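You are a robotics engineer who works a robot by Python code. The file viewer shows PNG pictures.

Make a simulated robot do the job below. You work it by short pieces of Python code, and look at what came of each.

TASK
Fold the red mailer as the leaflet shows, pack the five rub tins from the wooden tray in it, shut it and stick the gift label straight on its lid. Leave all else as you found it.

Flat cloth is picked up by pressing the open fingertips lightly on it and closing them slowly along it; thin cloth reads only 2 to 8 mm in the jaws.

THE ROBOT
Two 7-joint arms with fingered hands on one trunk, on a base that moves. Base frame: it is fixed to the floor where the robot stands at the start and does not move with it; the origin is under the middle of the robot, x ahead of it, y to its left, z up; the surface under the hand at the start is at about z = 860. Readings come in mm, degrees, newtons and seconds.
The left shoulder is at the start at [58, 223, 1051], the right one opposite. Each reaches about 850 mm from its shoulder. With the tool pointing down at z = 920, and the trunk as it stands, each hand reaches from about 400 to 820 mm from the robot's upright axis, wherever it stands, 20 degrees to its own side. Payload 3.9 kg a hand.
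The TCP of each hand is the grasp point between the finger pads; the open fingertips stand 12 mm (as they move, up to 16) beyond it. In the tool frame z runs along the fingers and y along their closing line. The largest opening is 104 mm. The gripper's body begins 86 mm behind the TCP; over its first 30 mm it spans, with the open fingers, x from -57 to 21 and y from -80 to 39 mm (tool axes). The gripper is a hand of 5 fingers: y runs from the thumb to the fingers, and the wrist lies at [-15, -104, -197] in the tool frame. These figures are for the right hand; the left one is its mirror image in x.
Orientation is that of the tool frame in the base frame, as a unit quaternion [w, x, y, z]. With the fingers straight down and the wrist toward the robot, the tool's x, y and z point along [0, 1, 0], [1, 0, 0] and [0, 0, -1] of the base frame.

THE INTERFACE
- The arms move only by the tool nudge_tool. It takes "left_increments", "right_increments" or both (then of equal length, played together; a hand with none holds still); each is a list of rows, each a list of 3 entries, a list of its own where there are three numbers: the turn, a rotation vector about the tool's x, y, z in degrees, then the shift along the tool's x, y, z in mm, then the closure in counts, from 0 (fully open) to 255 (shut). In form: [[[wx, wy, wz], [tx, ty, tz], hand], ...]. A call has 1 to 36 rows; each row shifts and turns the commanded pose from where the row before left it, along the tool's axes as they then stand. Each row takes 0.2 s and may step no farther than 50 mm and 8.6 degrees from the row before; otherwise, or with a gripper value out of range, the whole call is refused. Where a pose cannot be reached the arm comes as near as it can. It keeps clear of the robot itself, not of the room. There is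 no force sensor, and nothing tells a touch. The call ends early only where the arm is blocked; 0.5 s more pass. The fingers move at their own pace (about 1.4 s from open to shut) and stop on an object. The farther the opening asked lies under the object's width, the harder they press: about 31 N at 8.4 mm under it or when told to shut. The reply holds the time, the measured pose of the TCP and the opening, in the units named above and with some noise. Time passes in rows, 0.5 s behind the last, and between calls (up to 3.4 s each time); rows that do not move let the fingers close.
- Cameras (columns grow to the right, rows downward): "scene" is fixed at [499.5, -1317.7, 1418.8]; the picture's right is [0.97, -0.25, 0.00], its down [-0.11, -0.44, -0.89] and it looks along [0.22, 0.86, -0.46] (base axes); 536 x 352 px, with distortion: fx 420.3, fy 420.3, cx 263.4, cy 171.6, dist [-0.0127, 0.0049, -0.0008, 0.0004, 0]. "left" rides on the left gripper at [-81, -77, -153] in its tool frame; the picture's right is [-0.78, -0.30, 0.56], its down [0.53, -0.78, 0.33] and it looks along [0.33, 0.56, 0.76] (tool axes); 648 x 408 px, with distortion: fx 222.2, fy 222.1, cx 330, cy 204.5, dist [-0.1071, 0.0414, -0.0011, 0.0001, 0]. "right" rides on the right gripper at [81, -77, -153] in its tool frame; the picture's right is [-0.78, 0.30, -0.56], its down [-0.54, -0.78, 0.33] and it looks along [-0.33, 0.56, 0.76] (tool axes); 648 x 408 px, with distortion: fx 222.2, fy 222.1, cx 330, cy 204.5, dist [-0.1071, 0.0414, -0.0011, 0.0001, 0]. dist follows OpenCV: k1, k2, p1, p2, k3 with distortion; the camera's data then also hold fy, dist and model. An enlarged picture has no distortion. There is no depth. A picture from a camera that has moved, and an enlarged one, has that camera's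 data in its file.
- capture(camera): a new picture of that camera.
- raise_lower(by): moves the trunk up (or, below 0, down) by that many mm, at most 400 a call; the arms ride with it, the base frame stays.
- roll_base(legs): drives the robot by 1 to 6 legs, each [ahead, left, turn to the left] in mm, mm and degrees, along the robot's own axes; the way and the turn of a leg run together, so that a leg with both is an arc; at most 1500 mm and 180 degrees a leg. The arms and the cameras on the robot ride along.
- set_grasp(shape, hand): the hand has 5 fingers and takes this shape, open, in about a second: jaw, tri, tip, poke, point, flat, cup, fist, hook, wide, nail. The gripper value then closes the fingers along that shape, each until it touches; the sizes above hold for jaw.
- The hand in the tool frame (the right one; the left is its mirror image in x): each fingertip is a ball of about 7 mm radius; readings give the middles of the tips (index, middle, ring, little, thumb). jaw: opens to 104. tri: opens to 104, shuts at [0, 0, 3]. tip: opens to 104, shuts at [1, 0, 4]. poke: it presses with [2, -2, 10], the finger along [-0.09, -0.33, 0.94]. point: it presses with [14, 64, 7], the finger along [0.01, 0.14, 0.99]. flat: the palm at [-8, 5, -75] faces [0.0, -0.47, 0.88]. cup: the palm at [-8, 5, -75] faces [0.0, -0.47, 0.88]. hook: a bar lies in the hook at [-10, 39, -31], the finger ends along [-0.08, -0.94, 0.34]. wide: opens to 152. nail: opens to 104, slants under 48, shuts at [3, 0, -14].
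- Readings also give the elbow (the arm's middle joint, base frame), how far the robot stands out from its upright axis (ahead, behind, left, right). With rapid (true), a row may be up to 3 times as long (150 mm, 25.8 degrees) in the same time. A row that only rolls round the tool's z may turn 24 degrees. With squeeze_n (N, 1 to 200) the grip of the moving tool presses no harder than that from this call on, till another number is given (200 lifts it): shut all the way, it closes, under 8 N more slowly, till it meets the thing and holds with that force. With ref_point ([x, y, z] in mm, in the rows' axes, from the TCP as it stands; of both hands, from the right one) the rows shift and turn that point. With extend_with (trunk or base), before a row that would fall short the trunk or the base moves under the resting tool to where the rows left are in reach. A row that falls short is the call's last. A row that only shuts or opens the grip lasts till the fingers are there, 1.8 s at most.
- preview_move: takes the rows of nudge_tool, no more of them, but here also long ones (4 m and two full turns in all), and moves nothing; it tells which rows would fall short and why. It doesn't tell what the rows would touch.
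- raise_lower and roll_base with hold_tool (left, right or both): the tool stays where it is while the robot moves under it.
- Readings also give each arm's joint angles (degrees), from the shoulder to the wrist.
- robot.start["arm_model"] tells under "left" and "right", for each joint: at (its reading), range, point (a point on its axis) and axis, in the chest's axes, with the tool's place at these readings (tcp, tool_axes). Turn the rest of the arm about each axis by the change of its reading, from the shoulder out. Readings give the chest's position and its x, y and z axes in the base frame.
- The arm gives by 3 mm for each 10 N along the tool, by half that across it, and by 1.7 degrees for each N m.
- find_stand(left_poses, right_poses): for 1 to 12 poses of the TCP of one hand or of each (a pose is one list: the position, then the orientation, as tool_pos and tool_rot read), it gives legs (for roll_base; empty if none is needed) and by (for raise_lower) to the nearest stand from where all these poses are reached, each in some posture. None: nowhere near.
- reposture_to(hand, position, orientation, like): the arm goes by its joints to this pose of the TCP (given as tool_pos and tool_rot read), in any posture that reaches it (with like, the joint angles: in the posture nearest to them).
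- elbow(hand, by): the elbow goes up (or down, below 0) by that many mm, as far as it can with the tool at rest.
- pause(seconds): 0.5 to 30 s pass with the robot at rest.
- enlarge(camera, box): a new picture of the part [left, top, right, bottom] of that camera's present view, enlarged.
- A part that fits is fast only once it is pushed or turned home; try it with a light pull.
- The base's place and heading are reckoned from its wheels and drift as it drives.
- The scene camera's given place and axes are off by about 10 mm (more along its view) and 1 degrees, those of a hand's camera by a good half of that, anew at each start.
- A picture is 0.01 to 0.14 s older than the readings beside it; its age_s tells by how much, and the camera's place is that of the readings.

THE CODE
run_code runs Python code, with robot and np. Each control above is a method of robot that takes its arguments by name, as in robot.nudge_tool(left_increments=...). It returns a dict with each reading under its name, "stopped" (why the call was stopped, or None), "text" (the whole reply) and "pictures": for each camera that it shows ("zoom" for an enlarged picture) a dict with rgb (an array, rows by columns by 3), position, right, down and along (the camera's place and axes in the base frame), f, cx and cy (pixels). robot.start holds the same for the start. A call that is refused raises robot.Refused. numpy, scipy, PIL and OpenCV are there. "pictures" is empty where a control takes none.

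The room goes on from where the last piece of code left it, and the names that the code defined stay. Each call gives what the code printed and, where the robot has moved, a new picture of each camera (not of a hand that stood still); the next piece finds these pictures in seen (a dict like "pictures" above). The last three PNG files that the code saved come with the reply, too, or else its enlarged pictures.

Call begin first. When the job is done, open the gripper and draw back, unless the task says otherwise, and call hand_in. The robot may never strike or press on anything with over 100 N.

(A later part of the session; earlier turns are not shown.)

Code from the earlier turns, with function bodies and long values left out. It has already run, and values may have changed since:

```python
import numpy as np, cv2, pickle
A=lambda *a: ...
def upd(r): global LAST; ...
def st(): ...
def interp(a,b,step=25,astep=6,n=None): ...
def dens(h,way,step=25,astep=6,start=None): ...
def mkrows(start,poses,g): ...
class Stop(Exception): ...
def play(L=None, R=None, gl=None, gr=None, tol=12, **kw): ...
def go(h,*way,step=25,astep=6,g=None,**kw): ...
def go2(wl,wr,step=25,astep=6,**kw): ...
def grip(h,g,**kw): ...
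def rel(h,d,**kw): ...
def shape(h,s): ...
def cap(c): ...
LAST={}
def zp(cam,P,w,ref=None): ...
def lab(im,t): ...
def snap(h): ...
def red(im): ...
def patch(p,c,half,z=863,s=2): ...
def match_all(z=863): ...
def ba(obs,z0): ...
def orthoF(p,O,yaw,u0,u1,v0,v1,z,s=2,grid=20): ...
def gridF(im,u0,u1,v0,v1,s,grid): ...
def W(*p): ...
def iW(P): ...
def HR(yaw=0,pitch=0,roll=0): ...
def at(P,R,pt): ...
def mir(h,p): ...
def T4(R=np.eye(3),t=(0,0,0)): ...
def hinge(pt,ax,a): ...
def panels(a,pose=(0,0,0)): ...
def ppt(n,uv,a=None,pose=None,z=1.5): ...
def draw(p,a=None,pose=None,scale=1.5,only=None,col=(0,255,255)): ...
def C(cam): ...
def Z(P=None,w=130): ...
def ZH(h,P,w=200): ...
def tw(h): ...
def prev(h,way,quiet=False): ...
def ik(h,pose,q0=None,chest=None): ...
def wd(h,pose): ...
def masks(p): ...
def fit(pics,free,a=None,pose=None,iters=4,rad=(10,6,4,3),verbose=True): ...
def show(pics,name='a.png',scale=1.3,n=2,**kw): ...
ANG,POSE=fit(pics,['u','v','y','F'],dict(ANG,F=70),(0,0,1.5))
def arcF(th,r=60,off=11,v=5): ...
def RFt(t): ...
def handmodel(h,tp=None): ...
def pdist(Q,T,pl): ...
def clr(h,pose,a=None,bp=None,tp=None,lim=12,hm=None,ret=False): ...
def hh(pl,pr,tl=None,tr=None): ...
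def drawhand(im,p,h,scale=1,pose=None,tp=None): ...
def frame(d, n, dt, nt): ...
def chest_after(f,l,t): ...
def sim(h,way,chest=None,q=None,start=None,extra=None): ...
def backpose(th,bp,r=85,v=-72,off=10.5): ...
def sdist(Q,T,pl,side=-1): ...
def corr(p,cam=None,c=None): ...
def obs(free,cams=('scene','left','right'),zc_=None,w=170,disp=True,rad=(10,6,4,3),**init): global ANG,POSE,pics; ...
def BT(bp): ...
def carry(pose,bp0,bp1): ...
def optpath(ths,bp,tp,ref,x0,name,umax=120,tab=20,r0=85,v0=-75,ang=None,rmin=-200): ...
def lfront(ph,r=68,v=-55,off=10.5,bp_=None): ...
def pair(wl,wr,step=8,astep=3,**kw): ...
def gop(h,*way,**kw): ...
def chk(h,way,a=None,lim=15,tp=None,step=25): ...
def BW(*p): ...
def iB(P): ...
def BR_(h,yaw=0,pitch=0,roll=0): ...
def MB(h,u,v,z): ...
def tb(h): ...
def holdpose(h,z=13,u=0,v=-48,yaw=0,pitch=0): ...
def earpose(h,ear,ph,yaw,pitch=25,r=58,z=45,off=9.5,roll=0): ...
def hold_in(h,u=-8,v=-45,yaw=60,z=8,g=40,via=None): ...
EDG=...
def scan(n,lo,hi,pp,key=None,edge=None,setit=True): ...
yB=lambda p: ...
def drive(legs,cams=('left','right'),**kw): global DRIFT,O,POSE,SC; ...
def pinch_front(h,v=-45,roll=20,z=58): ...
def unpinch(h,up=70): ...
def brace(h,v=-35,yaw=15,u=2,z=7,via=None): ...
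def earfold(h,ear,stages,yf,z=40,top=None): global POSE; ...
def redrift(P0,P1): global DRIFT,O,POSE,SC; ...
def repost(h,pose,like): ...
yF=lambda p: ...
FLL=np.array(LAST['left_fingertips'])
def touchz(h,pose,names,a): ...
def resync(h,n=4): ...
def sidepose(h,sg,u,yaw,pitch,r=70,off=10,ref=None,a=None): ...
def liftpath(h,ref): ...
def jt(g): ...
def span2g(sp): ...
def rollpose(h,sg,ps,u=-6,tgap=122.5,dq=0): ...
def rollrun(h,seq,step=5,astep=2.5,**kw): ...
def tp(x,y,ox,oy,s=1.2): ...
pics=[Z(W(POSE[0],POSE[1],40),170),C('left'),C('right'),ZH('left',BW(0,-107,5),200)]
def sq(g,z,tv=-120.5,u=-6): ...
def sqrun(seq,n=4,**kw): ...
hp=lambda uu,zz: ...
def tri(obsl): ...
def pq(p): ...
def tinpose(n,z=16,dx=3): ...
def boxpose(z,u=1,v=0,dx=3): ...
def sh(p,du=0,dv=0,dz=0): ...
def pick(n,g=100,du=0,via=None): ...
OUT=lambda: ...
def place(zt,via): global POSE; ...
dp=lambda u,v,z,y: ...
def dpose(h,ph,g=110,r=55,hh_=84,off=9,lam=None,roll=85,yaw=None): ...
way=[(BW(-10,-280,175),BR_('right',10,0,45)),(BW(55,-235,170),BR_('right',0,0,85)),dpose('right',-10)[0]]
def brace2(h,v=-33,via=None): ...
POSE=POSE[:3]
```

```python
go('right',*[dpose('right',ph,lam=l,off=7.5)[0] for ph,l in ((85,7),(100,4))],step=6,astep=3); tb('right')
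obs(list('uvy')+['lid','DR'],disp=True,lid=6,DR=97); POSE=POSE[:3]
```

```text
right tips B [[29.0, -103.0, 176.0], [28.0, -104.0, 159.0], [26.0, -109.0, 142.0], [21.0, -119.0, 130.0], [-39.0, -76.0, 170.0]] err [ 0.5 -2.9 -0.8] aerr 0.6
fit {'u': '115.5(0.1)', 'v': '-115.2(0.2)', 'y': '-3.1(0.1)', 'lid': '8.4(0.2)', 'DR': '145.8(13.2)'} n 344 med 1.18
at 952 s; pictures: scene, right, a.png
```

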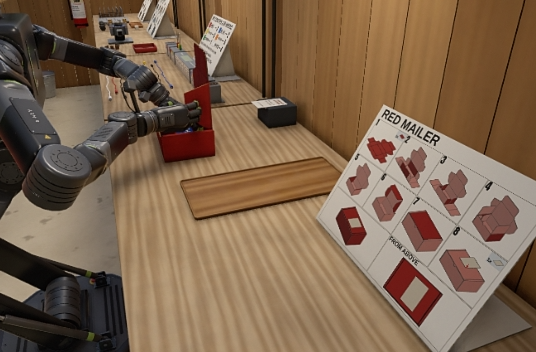

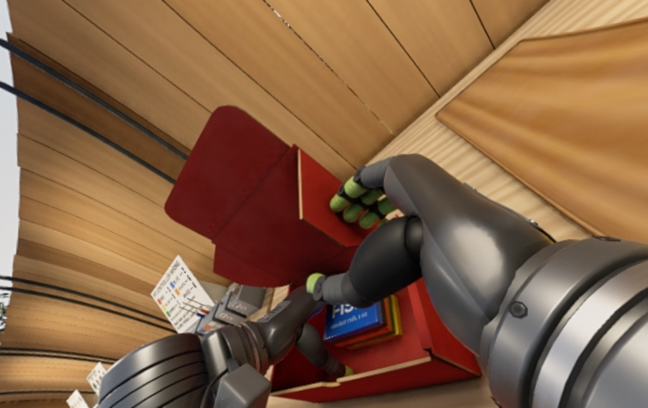

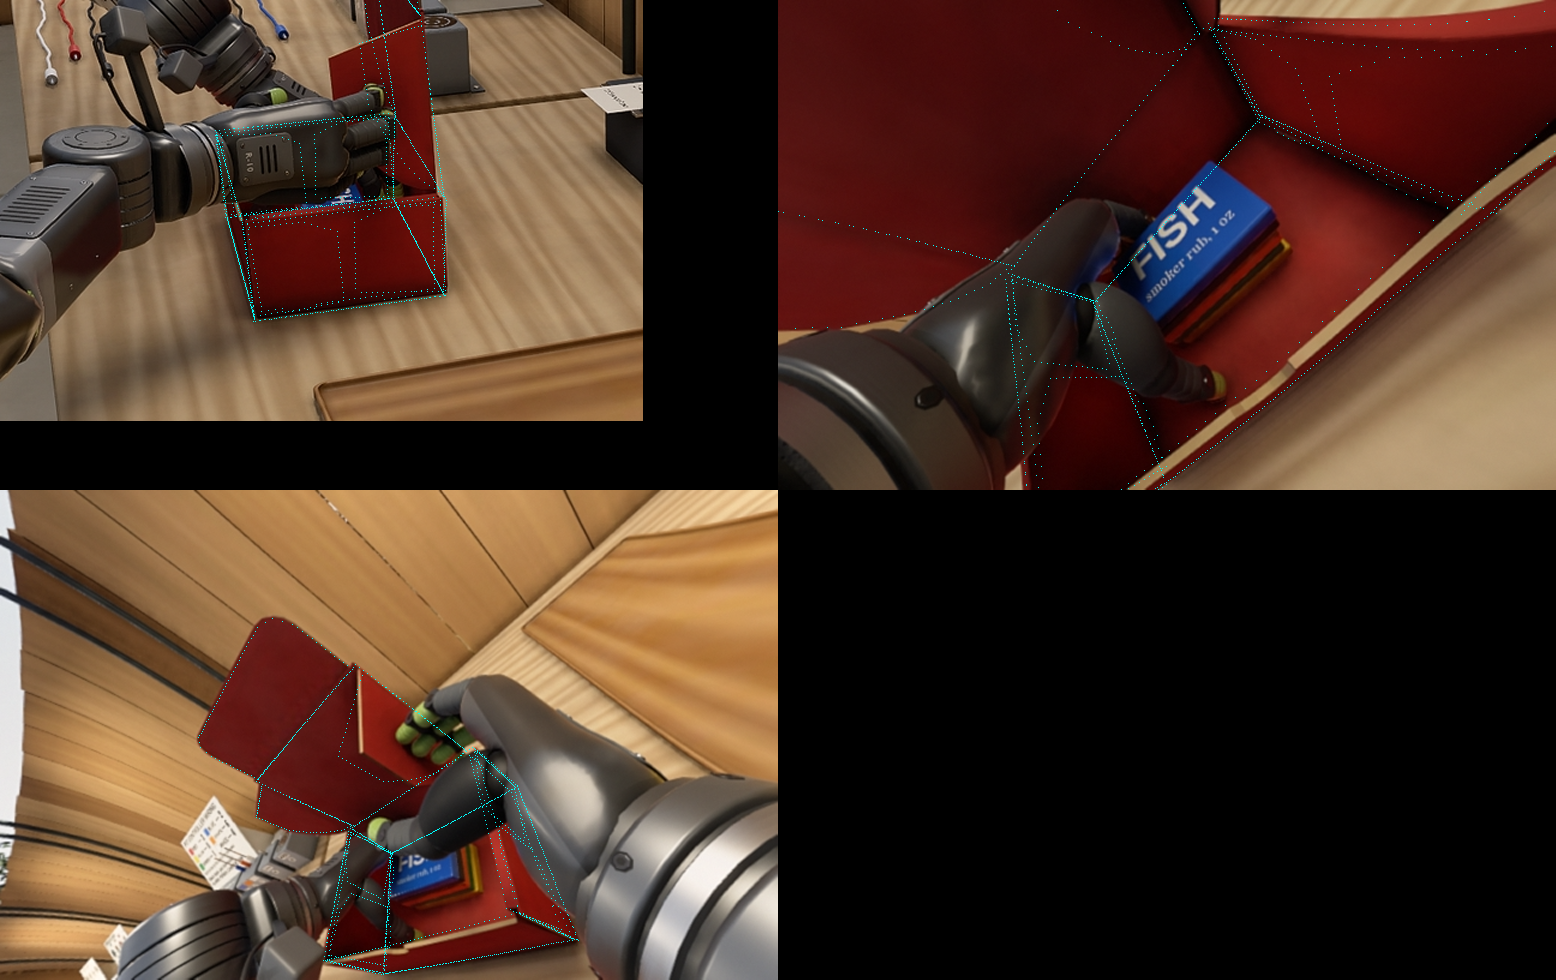

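```python
EDG['DR']=[(302,-102.5),(278,-176)]; EDG['DL']=[(302,102.5),(278,176)]
scan('DR',70,120,[pics[2]])
upd(robot.pause(seconds=3))
go('right',*[dpose('right',ph,lam=4)[0] for ph in (85,70,55)],step=8,astep=3)
rel('right',BW(-5,-45,5)-BW(0,0,0),step=15)
ANG['DR']=66
obs(list('uvy')+['lid','B'],disp=False); POSE=POSE[:3]; scan('DR',40,100,[pics[2],pics[0]]); show(pics,scale=1.2)
```

```text
scan DR 110.5 score 5.7
fit {'u': '116.4(0.1)', 'v': '-114.9(0.2)', 'y': '-3.3(0.1)', 'lid': '3.6(0.4)', 'B': '88.2(0.2)'} n 424 med 1.01
scan DR 79.0 score 4.3
at 959 s; pictures: scene, right, a.png
```

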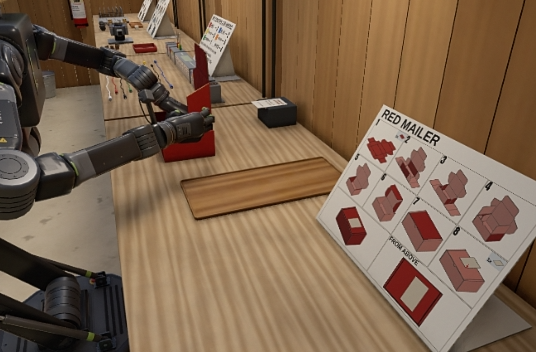

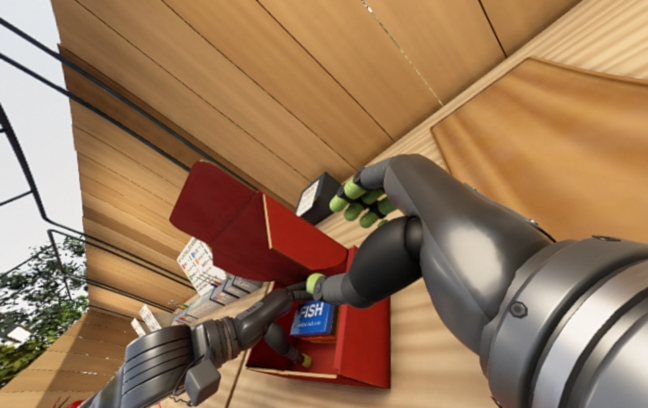

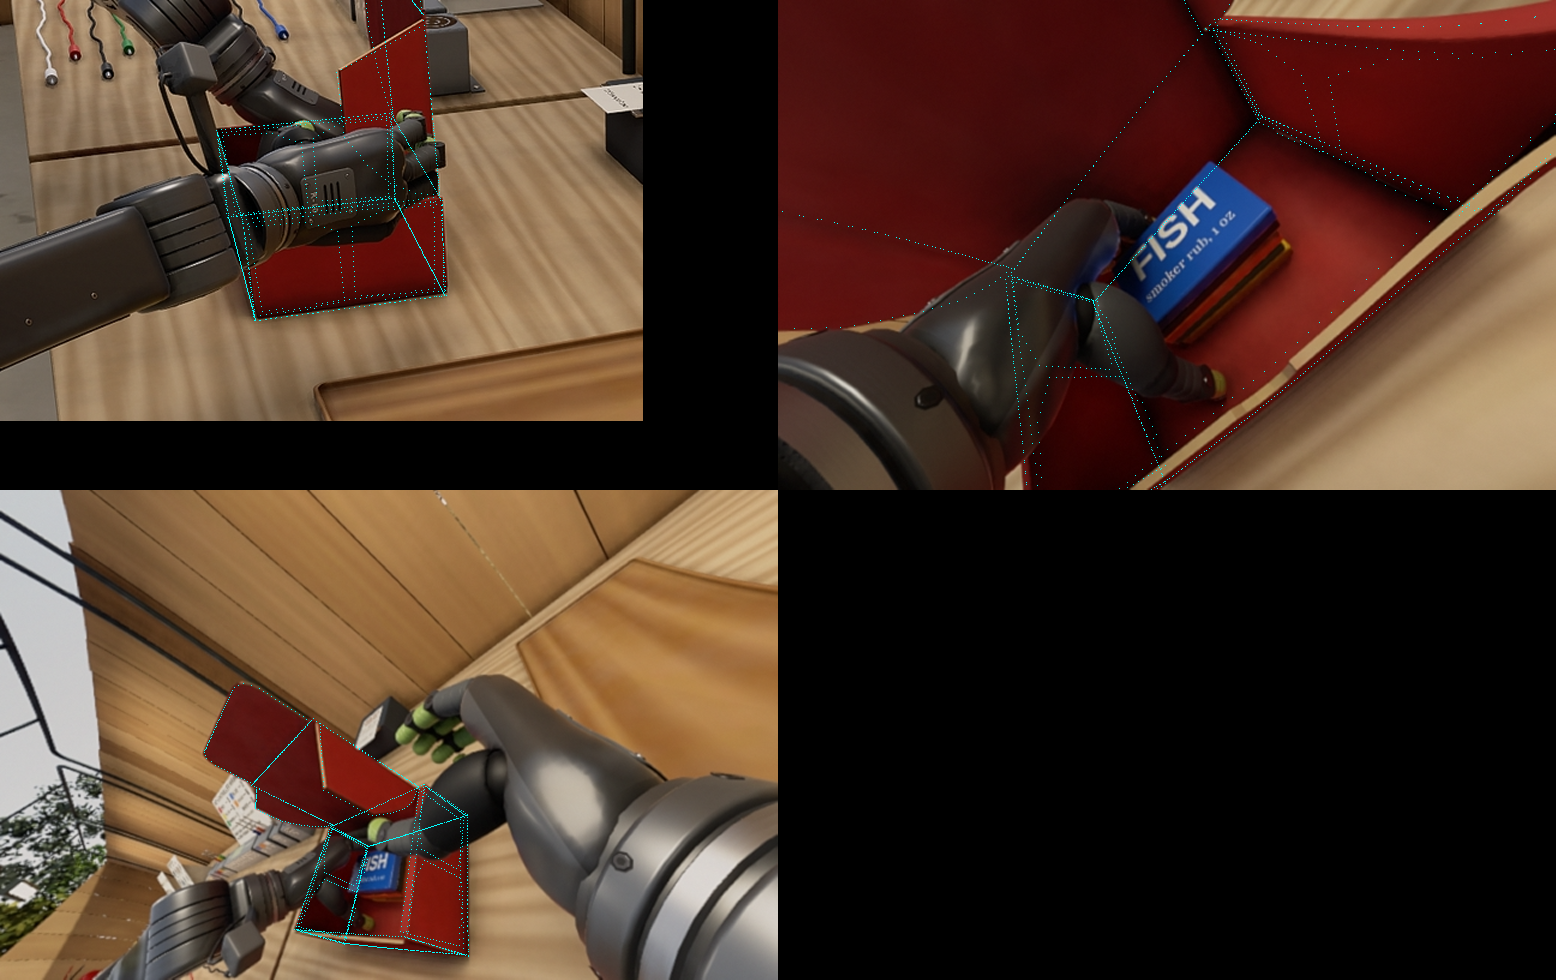

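```python
hp=lambda uu,zz: holdpose('left',zz,uu,-33,15)
go('left',hp(-2,24),step=6); grip('left',42)
wl=[hp(-3,75),hp(-8,115),hp(-25,150),(BW(-30,190,185),BR_('left',15,0,20)),(BW(-5,260,180),BR_('left',10,0,45))]
chk('left',wl,lim=12); sim('left',wl[-3:])
go('left',*wl[:2],step=14); gop('left',*wl[2:],g=110,step=25)
wr=[(BW(-50,-230,185),BR_('right',5,0,40)),(BW(-85,-170,175),BR_('right',15,0,5)),(BW(-75,-40,160),BR_('right',15,0,0))]
chk('right',wr,lim=20); sim('right',wr)
gop('right',*wr,step=25); st()
obs(list('uvy')+['lid','B'],disp=False); POSE=POSE[:3]; scan('DR',40,100,[pics[2],pics[1]]); show(pics,scale=1.2)
```

```text
left min clearances {'F': (9, 'thumb1', 0), 'B': (5, 'ring2', 0), 'lid': (6, 'ring2', 2)}
[ 77  31 -73 120  50 -89  64] e 0.0 wd 349 elb [-38 259 276] 
[ 68  66 -57 119  82 -63  39] e 0.0 wd 355 elb [-180  399  294] 
[ 54  74 -51 100 117 -50  14] e 0.0 wd 435 elb [-225  416  287] 
right min clearances {'DR': (13, 'ring1', 11)}
[ 47  86 -48 128  89 -38  51] e 0.1 wd 315 elb [-291 -663  325] 
[ 67  58 -56 140  61 -87  63] e 0.0 wd 253 elb [-154 -609  276] 
[  74   27  -69  130   47 -103   76] e 0.0 wd 306 elb [ -38 -472  258] 
left pos [ 554.9  244.  1036.3] err [-0.38 -3.53 -1.7 ] aerr 0.1 w 58.1 jaw q [55, 74, -52, 102, 116, -49, 15]
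right pos [ 501.6  -57.4 1016.7] err [-0.55 -1.49 -1.3 ] aerr 0.4 w 59.1 jaw q [117, 28, -112, 130, 63, -69, 99]
fit {'u': '114.7(0.2)', 'v': '-115.8(0.2)', 'y': '-3.2(0.1)', 'lid': '3.7(0.3)', 'B': '88.0(0.2)'} n 584 med 1.27
scan DR 42.0 score -1.7
at 973 s; pictures: scene, right, left, a.png
```

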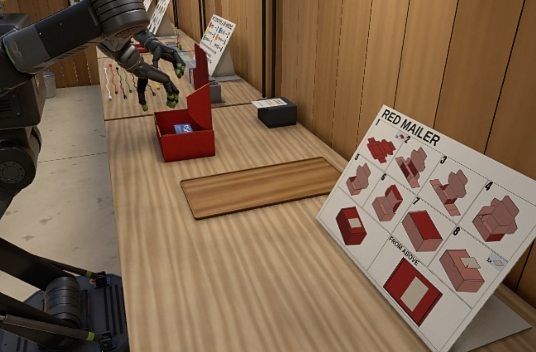

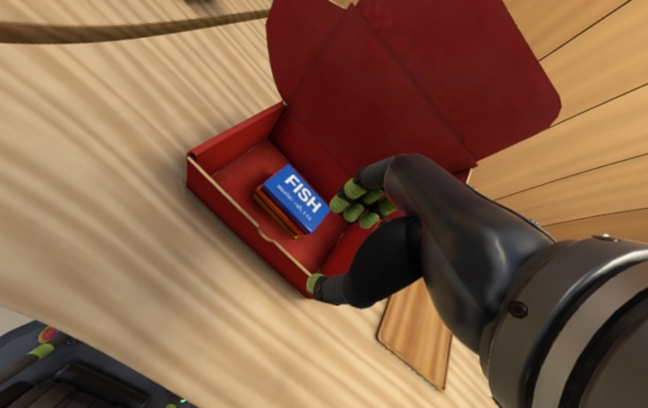

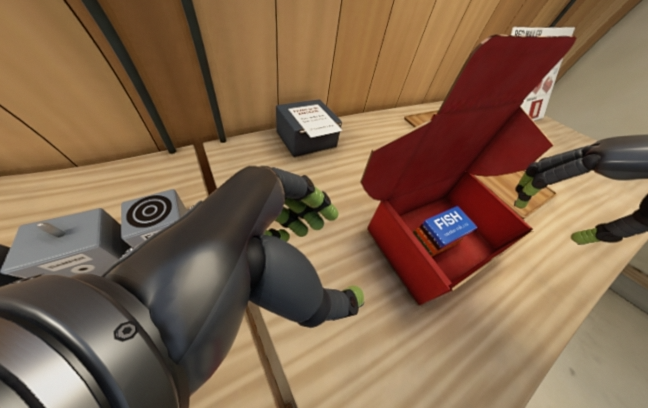

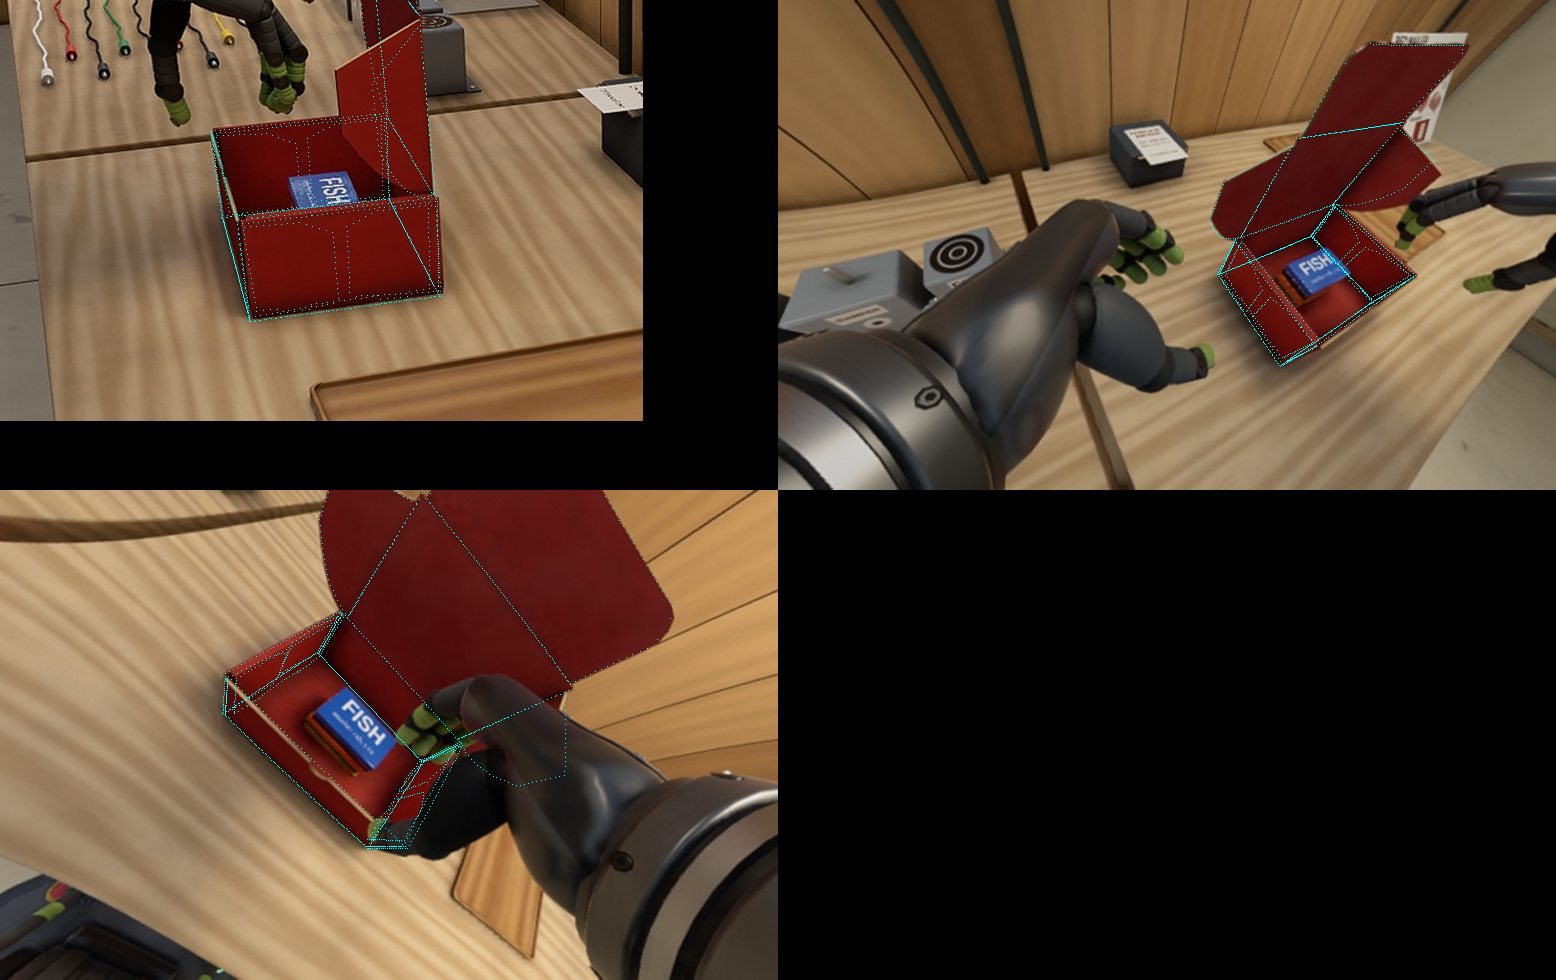

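```python
obs(list('uvy')+['lid','B','DR','DL'],disp=False,DR=76); POSE=POSE[:3]
print(np.round(iW(A(LAST['right_elbow']))))
upd(robot.elbow(hand='right',by=-140)); st()
hpR=lambda uu,zz: holdpose('right',zz,uu,-26,15)
chk('right',[hpR(-30,150),hpR(-14,115),hpR(-4,75),hpR(-2,24)],lim=14,tp=jt(42))
print(np.round(iW(A(LAST['right_elbow']))))
```

```text
fit {'u': '114.2(0.2)', 'v': '-115.7(0.2)', 'y': '-3.3(0.1)', 'lid': '2.4(0.3)', 'B': '88.8(0.2)', 'DR': '73.4(0.8)', 'DL': '1.2(0.4)'} n 600 med 1.16
[ -52. -475.  464.]
left pos [ 555.1  244.4 1036.1] err [-0.18 -3.13 -1.9 ] aerr 0.1 w 58.1 jaw q [57, 74, -54, 102, 117, -49, 14]
right pos [ 501.5  -57.  1017. ] err [-0.65 -1.09 -1.  ] aerr 0.4 w 59.1 jaw q [89, 31, -84, 130, 55, -92, 85]
right min clearances {'F': (5, 'thumb1', 8), 'lid': (6, 'ring2', 5), 'B': (4, 'ring2', 8), 'floor': (9, 'middle3', 8), 'table': (12, 'middle3', 8)}
[ -35. -492.  328.]
at 975 s; pictures: scene, 1149_zoom.png
```

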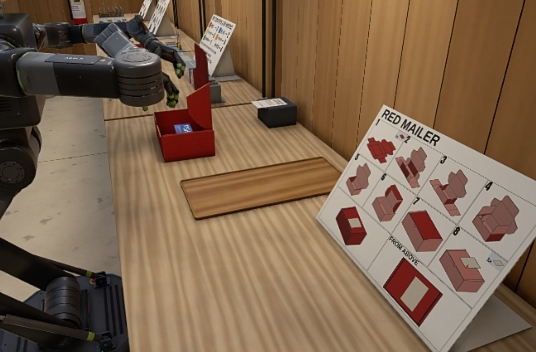

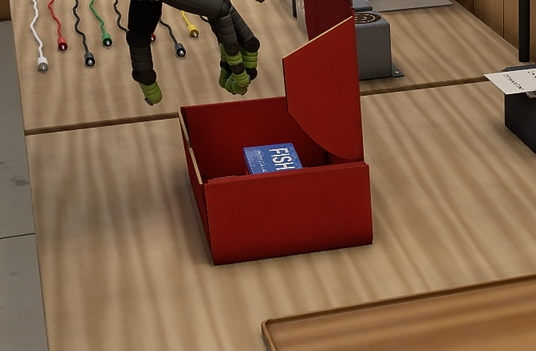

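```python
POSE=(115.0,-115.5,-3.3)
gop('right',hpR(-30,150),hpR(-12,115),g=42,step=22); go('right',hpR(-3,75),hpR(-2,24),step=14); grip('right',22); go('right',hpR(-2,6),step=4); tb('right')
wl=[(BW(60,240,170),BR_('left',0,0,85)),dpose('left',-14)[0]]
chk('left',wl,lim=20); sim('left',wl+[dpose('left',100)[0]])
gop('left',*wl,step=20)
obs(list('uvy')+['lid'],disp=False); POSE=POSE[:3]; l0=ANG['lid']
go('left',*[dpose('left',ph,lam=l0+l)[0] for ph,l in ((2,0),(12,4),(25,8),(40,10))],step=7,astep=3); tb('left')
obs(list('uvy')+['lid','DL'],disp=True,lid=l0+11,DL=38); POSE=POSE[:3]
```

```text
right tips B [[49.0, -5.0, 11.0], [53.0, -23.0, 12.0], [59.0, -39.0, 16.0], [59.0, -52.0, 31.0], [-55.0, -39.0, 10.0]] err [0.6 0.7 8.2] aerr 1.2
left min clearances {'DL': (13, 'little3', 8)}
[ 36  57 -39  83 151 -42  -3] e 0.0 wd 500 elb [-201  379  196] 
[ 39  54 -46  92 145 -29   2] e 0.0 wd 468 elb [-183  365  188] 
[ 34  60 -61 127 149  27  -4] e 0.0 wd 317 elb [-217  386  199] 
fit {'u': '115.5(0.2)', 'v': '-115.1(0.3)', 'y': '-3.1(0.1)', 'lid': '2.7(0.1)'} n 340 med 1.23
left tips B [[34.0, 149.0, 169.0], [34.0, 150.0, 152.0], [34.0, 156.0, 136.0], [31.0, 166.0, 121.0], [-39.0, 139.0, 162.0]] err [ 0.6 -0.9 -0.7] aerr 0.5
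fit {'u': '116.2(0.1)', 'v': '-114.8(0.2)', 'y': '-2.2(0.1)', 'lid': '14.5(0.1)', 'DL': '34.4(0.3)'} n 426 med 0.87
at 987 s; pictures: scene, right, left, a.png
```

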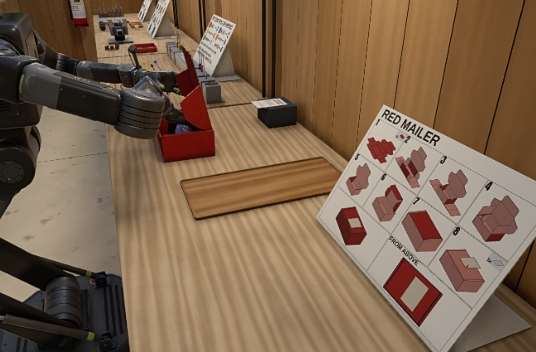

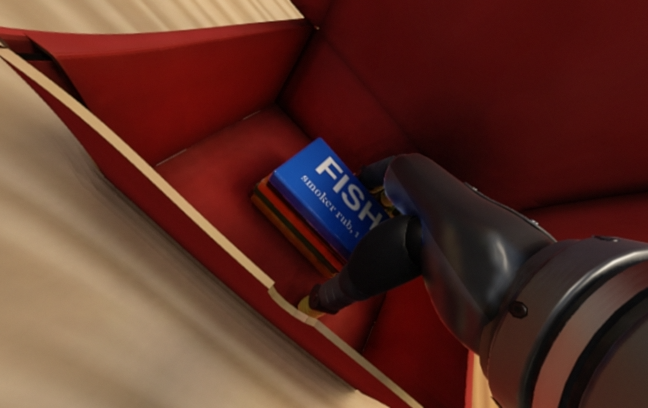

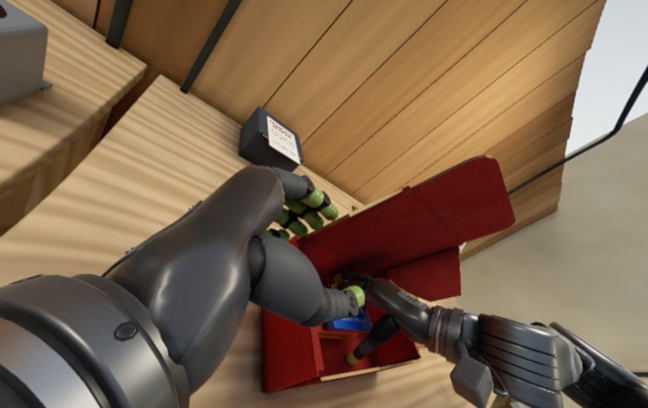

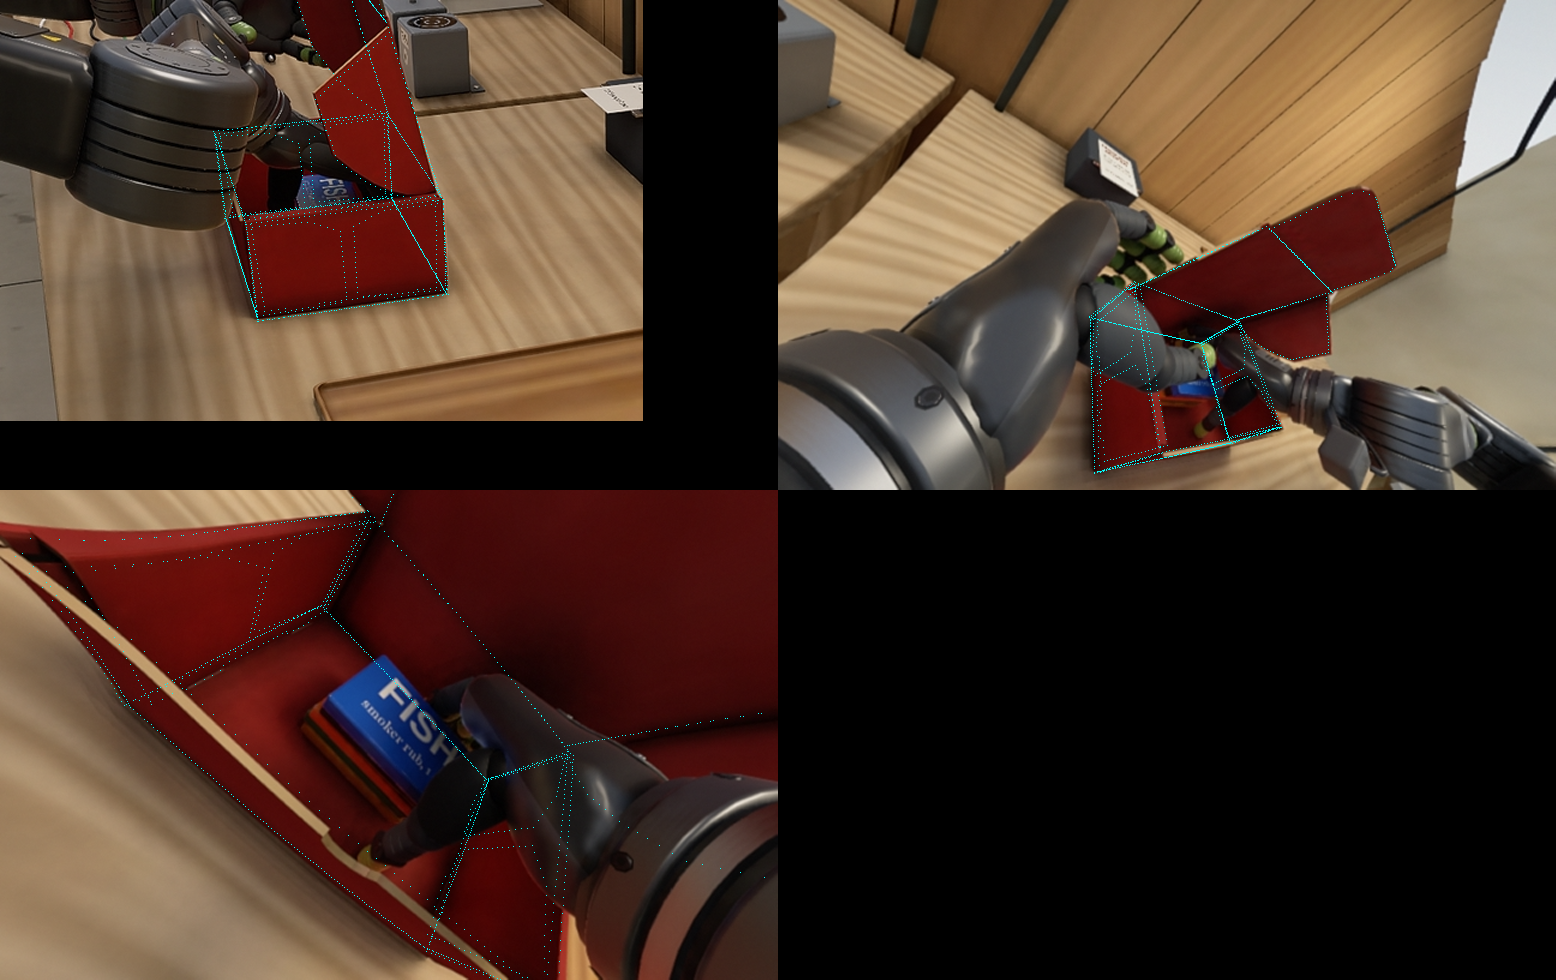

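```python
go('left',*[dpose('left',ph,lam=l)[0] for ph,l in ((55,12),(70,9))],step=7,astep=3); tb('left')
go('left',*[dpose('left',ph,lam=l,off=7.5)[0] for ph,l in ((85,6),(100,3))],step=6,astep=3); tb('left')
pa=C('left')
upd(robot.pause(seconds=4))
go('left',*[dpose('left',ph,lam=3)[0] for ph in (85,70,55)],step=8,astep=3)
rel('left',BW(-5,45,5)-BW(0,0,0),step=15)
ANG.update(DL=74,lid=4)
obs(list('uvy')+['lid','B'],disp=False); POSE=POSE[:3]; scan('DL',40,100,[pics[1]]); show(pics+[pa],scale=1.2)
```

```text
left tips B [[18.0, 129.0, 169.0], [18.0, 130.0, 152.0], [18.0, 136.0, 137.0], [13.0, 146.0, 122.0], [-53.0, 110.0, 163.0]] err [-0.6 -0.2 -0.3] aerr 0.4
left tips B [[20.0, 99.0, 174.0], [19.0, 99.0, 157.0], [18.0, 105.0, 142.0], [12.0, 115.0, 126.0], [-49.0, 72.0, 168.0]] err [-0.7 -0.7 -1.1] aerr 0.3
fit {'u': '115.8(0.2)', 'v': '-116.3(0.2)', 'y': '-3.1(0.1)', 'lid': '1.9(0.4)', 'B': '90.1(0.2)'} n 383 med 1.06
scan DL 75.5 score 15.4
at 998 s; pictures: scene, right, left, a.png
```

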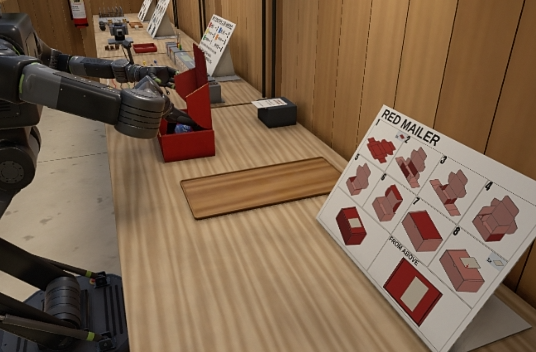

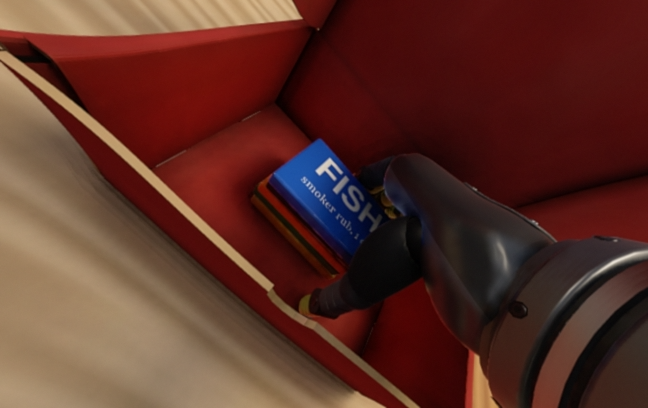

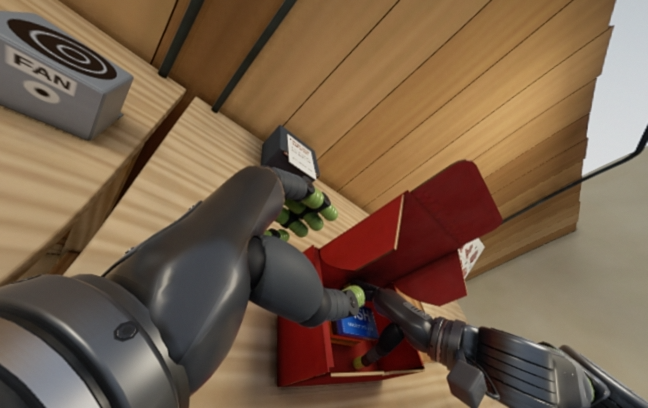

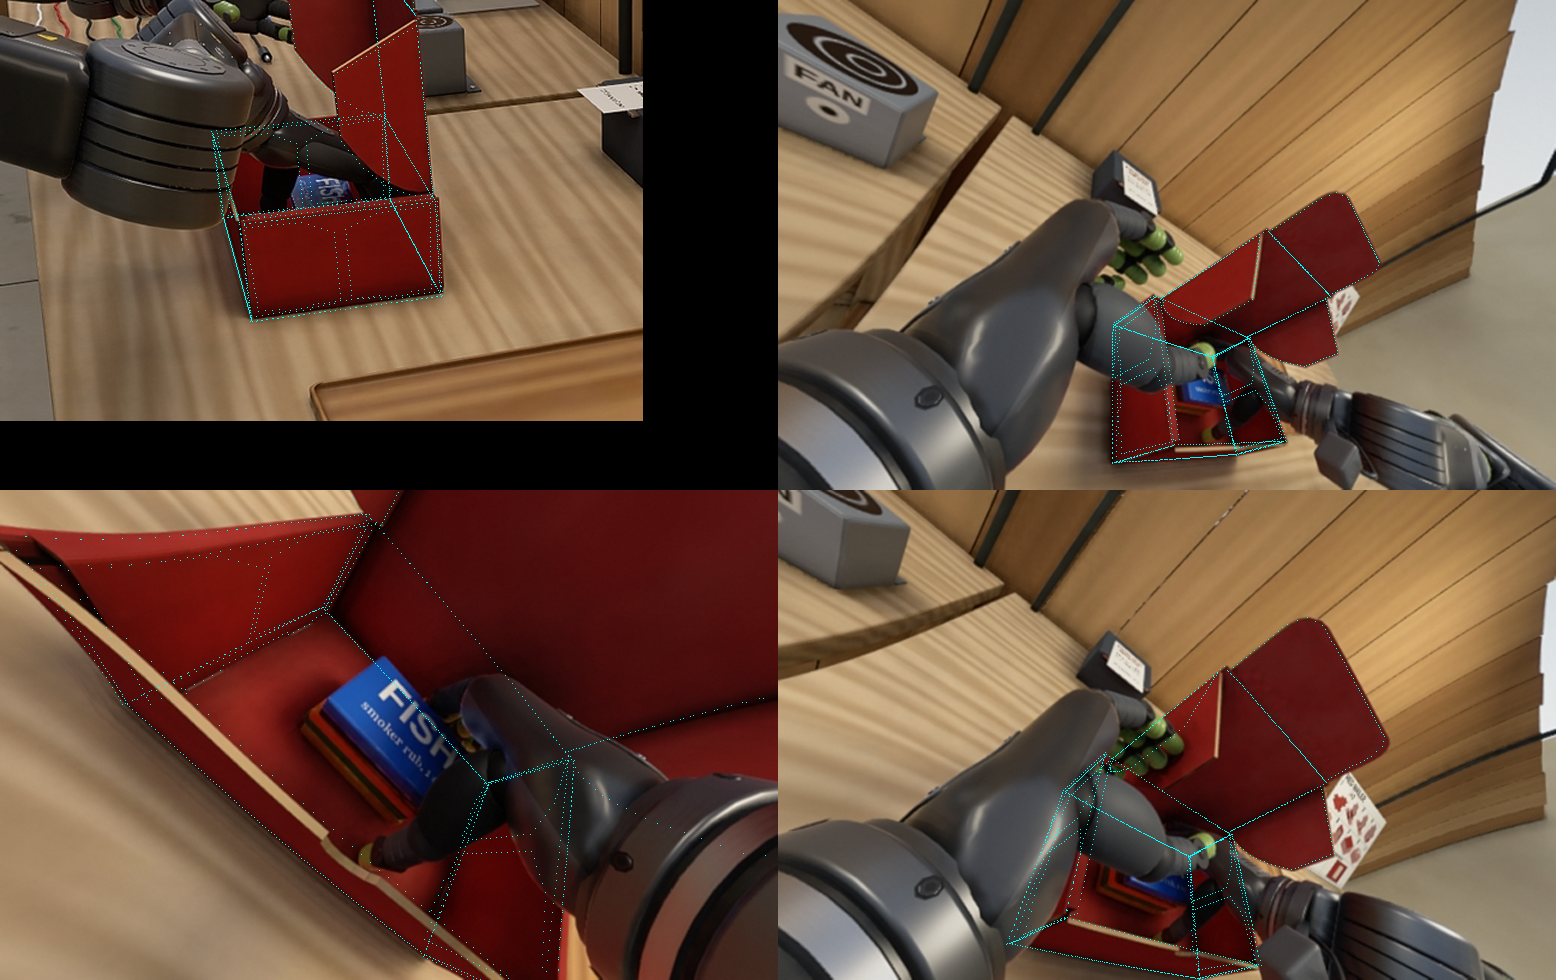

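```python
ANG.update(B=88.5,lid=3,DL=75,DR=74)
def tpose(th,g=120,r=60,off=9,lam=None,v=0,yaw=0,pitch=None):
    a=dict(ANG,T=th)
    if lam is not None: a['lid']=lam
    P=ppt('T',(310+r,v),a,z=1.5-off); j=jt(g); ref=(j[0]+j[1])/2
    return at(P,BR_('right',yaw,np.interp(th,[0,100],[10,16]) if pitch is None else pitch,0),ref),a
def spose(d=0,pitch=50,yaw=15,hh_=131,v=0):
    P=ppt('lid',(160+hh_,v),z=1.5+9+d)
    return at(P,BR_('left',yaw,pitch,0),FLL[1])
print(FLL)
sp=spose()
for th in (-15,0,25,50,75,100):
    p,a=tpose(th)
    c={k:(round(v[0]),v[1]) for k,v in clr('right',p,a,tp=jt(120),ret=True).items() if v[0]<15}
    cl={k:(round(v[0]),v[1]) for k,v in clr('left',sp,a,tp=FLL,ret=True).items() if v[0]<25}
    print(th,np.round(iB(p[0])),c,cl,hh(sp,p,FLL,jt(120)))
sim('left',[(BW(-60,200,170),BR_('left',10,15,45)),spose(110,pitch=35,v=70,yaw=25),spose(50),sp])
sim('right',[hpR(-25,150),(BW(-60,-20,240),BR_('right',8,10,0)),(BW(30,0,345),BR_('right',0,10,0))]+[tpose(t)[0] for t in (-15,25,50,100)])
print(robot.start['arm_model']['right']['range'])
```

```text
[[-12.   96.1 -23.7]
 [ 11.4 106.4 -18.5]
 [ 32.9  97.4 -24.2]
 [ 53.6  73.5 -32.8]
 [-39.8  55.9 -47.3]]
-15 [ 63.   3. 289.] {'T': (-6, 'little3')} {'lid': (0, 'middle3'), 'T': (12, 'middle3')} (54, 'middle2', 'thumb3')
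0 [ 48.   3. 292.] {'T': (-2, 'little3')} {'lid': (0, 'middle3'), 'T': (12, 'middle3')} (63, 'middle2', 'thumb3')
25 [ 21.   3. 289.] {'T': (-1, 'index3')} {'lid': (0, 'middle3'), 'T': (12, 'middle3')} (62, 'middle3', 'index3')
50 [ -1.   3. 275.] {'T': (-1, 'index3')} {'lid': (0, 'middle3'), 'T': (12, 'middle3')} (53, 'middle2', 'index3')
75 [-16.   3. 252.] {'T': (-1, 'index3')} {'lid': (0, 'middle3'), 'T': (11, 'middle3')} (36, 'index2', 'middle3')
100 [-20.   3. 225.] {'T': (-1, 'index3')} {'lid': (0, 'middle3'), 'T': (8, 'middle3')} (13, 'index2', 'middle3')
[ 25  81 -34 123 110 -23  12] e 0.0 wd 339 elb [-281  432  291] 
[ 30  59 -59 144  -6 -50  65] e 41.2 wd 234 elb [-225  382  184] 
[ 31  31 -71 131 -39 -68  70] e 13.7 wd 298 elb [-172  261   92] 
[ 36  30 -68 124 -34 -62  71] e 0.0 wd 334 elb [-149  255  104] 
[ 87  29 -84 119  52 -87  77] e 0.0 wd 355 elb [ -32 -478  322] 
[  96   24  -79  128   54 -102   91] e 0.0 wd 312 elb [ -22 -454  373] 
[ 106   17  -74  100   60 -102   79] e 0.0 wd 434 elb [ -20 -413  429] 
[100  17 -79  99  54 -96  78] e 0.0 wd 442 elb [ -13 -415  396] 
[ 101   18  -78  108   54 -101   85] e 0.0 wd 405 elb [ -15 -419  399] 
[ 100   18  -79  114   52 -103   90] e 0.0 wd 379 elb [ -14 -419  394] 
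[  96   18  -85  121   44 -105   97] e 0.0 wd 347 elb [ -10 -418  368] 
[[-66.0, 170.0], [-23.0, 147.0], [-147.0, 147.0], [2.0, 144.0], [-164.0, 164.0], [-115.0, 115.0], [-172.0, 172.0]]
at 998 s; pictures: none, as the robot has not moved
```

```python
go('right',hpR(-2,24),step=6); grip('right',42)
wr=[hpR(-3,75),hpR(-12,115),hpR(-35,150),(BW(-45,-30,215),BR_('right',10,8,0))]
chk('right',wr,lim=12); go('right',*wr[:2],step=14); gop('right',*wr[2:],g=120,step=22)
gop('left',(BW(10,230,185),BR_('left',10,5,60)),step=22)
P0,P1=drive([[-90,0,0]]); POSE=POSE[:3]; st()
obs(list('uvy')+['lid','B','DL','DR','T'],disp=True); POSE=POSE[:3]
sp=spose(pitch=47,yaw=20)
wl=[(BW(-110,190,165),BR_('left',20,25,25)),spose(120,pitch=40,v=50,yaw=28),spose(60,pitch=47,yaw=20),sp]
sim('left',dens('left',wl,70,20))
```

```text
right min clearances {'F': (10, 'thumb1', 0), 'B': (4, 'ring2', 0), 'lid': (5, 'ring2', 2)}
fit {'u': '113.8(0.1)', 'v': '-115.2(0.1)', 'y': '-3.0(0.1)'} n 519 med 0.96
drive None [32.5, -70.4, 6.2]
fit {'u': '114.4(0.1)', 'v': '-115.8(0.1)', 'y': '-2.9(0.1)'} n 502 med 1.02
apparent shift [ 0.58 -0.57  0.05  0.    0.    0.  ]
left pos [ 480.3  204.8 1042.6] err [0. 0. 0.] aerr 0.0 w 59.8 jaw q [37, 65, -34, 98, 124, -47, 8]
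right pos [ 442.1  -55.8 1072.7] err [0. 0. 0.] aerr 0.0 w 54.2 jaw q [93, 28, -80, 128, 52, -97, 87]
fit {'u': '116.4(0.1)', 'v': '-115.4(0.1)', 'y': '-3.1(0.1)', 'lid': '1.2(0.4)', 'B': '90.8(0.3)', 'DL': '73.7(0.4)', 'DR': '74.0(0.6)', 'T': '-0.1(0.6)'} n 691 med 0.91
[ 35  70 -36 110 110 -36   7] e 0.0 wd 393 elb [-325  415  251] 
[ 34  74 -38 122  82 -28  18] e 0.0 wd 340 elb [-338  422  262] 
[ 21  58 -30 133  38 -38  37] e 0.0 wd 291 elb [-329  384  177] 
[ 15  40 -34 137   8 -47  35] e 0.0 wd 271 elb [-332  314   96] 
[ 16  29 -37 130  -3 -47  34] e 0.0 wd 303 elb [-317  258   63] 
[ 17  18 -39 122 -14 -45  35] e 0.0 wd 341 elb [-308  201   43] 
[ 25  17 -38 111  -9 -41  35] e 0.0 wd 391 elb [-264  192   59]
at 1008 s; pictures: scene, right, left, a.png
```

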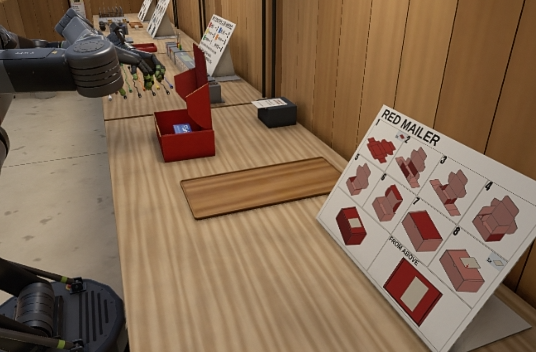

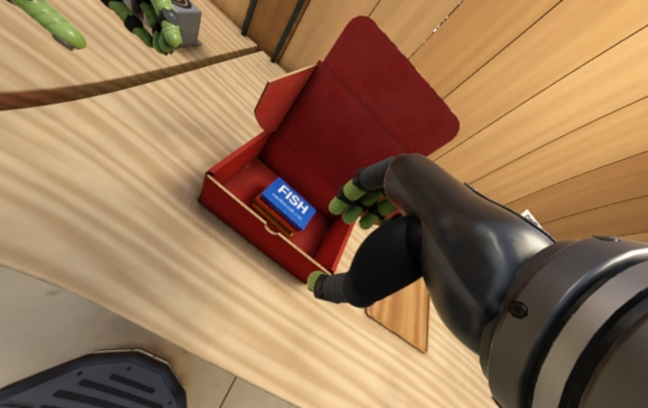

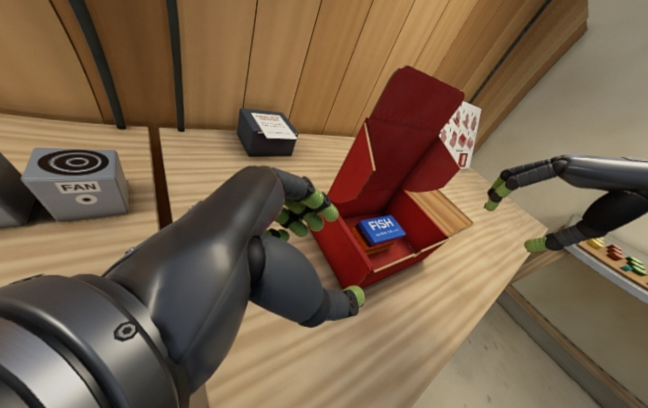

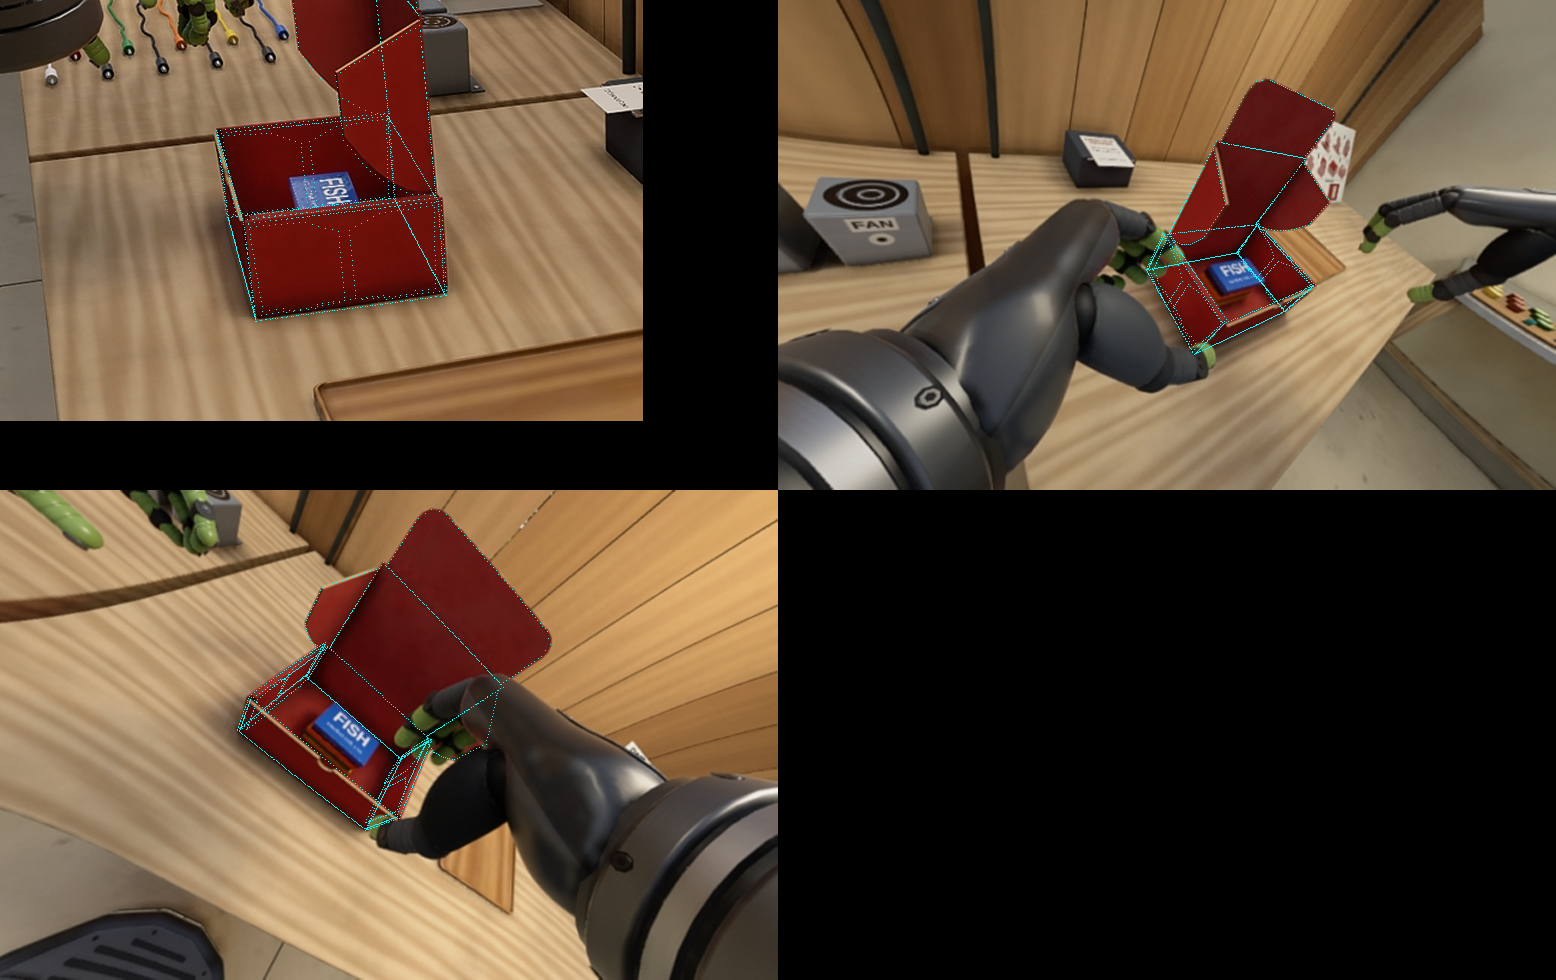

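```python
ANG['T']=0
wr=[(BW(-50,-15,300),BR_('right',5,10,0)),(BW(-20,0,345),BR_('right',0,10,0)),(BW(66,3,345),BR_('right',0,10,0)),tpose(-18)[0]]
chk('right',wr,lim=20); sim('right',wr)
gop('right',*wr,step=25)
sp=spose(pitch=47,yaw=20)
w0=[(BW(-110,200,160),BR_('left',20,25,25)),spose(130,pitch=40,v=45,yaw=28)]
chk('left',w0,lim=20); gop('left',*w0,step=25)
shape('left','flat')
w1=[spose(60,pitch=47,yaw=20),spose(12,pitch=47,yaw=20)]
chk('left',w1+[sp],lim=25,tp=FLL); gop('left',*w1,step=18); st()
obs(list('uvy')+['lid'],disp=True); POSE=POSE[:3]
```

```text
right min clearances {'T': (16, 'middle3', 14)}
[101  21 -76 106  57 -96  76] e 0.0 wd 412 elb [-107 -438  400] 
[106  15 -75  93  58 -98  74] e 0.0 wd 464 elb [-103 -403  427] 
[105  10 -77  72  56 -87  61] e 0.0 wd 535 elb [ -97 -373  423] 
[100  12 -80  78  52 -85  67] e 0.0 wd 514 elb [ -93 -387  393] 
left min clearances {}
left min clearances {'lid': (0, 'middle3', 6), 'T': (12, 'middle3', 6)}
left pos [565.9  -3.4 982.1] err [ 0.59 -0.05 -0.15] aerr 0.1 w 0.2 flat q [27, 20, -43, 114, -12, -43, 42]
right pos [ 636.1   -8.8 1146.2] err [ 0.71 -2.66  0.76] aerr 0.3 w 54.2 jaw q [100, 12, -80, 79, 52, -85, 67]
fit {'u': '116.8(0.2)', 'v': '-116.2(0.1)', 'y': '-3.1(0.1)', 'lid': '1.9(0.1)'} n 449 med 0.85
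at 1019 s; pictures: scene, right, left, a.png
```

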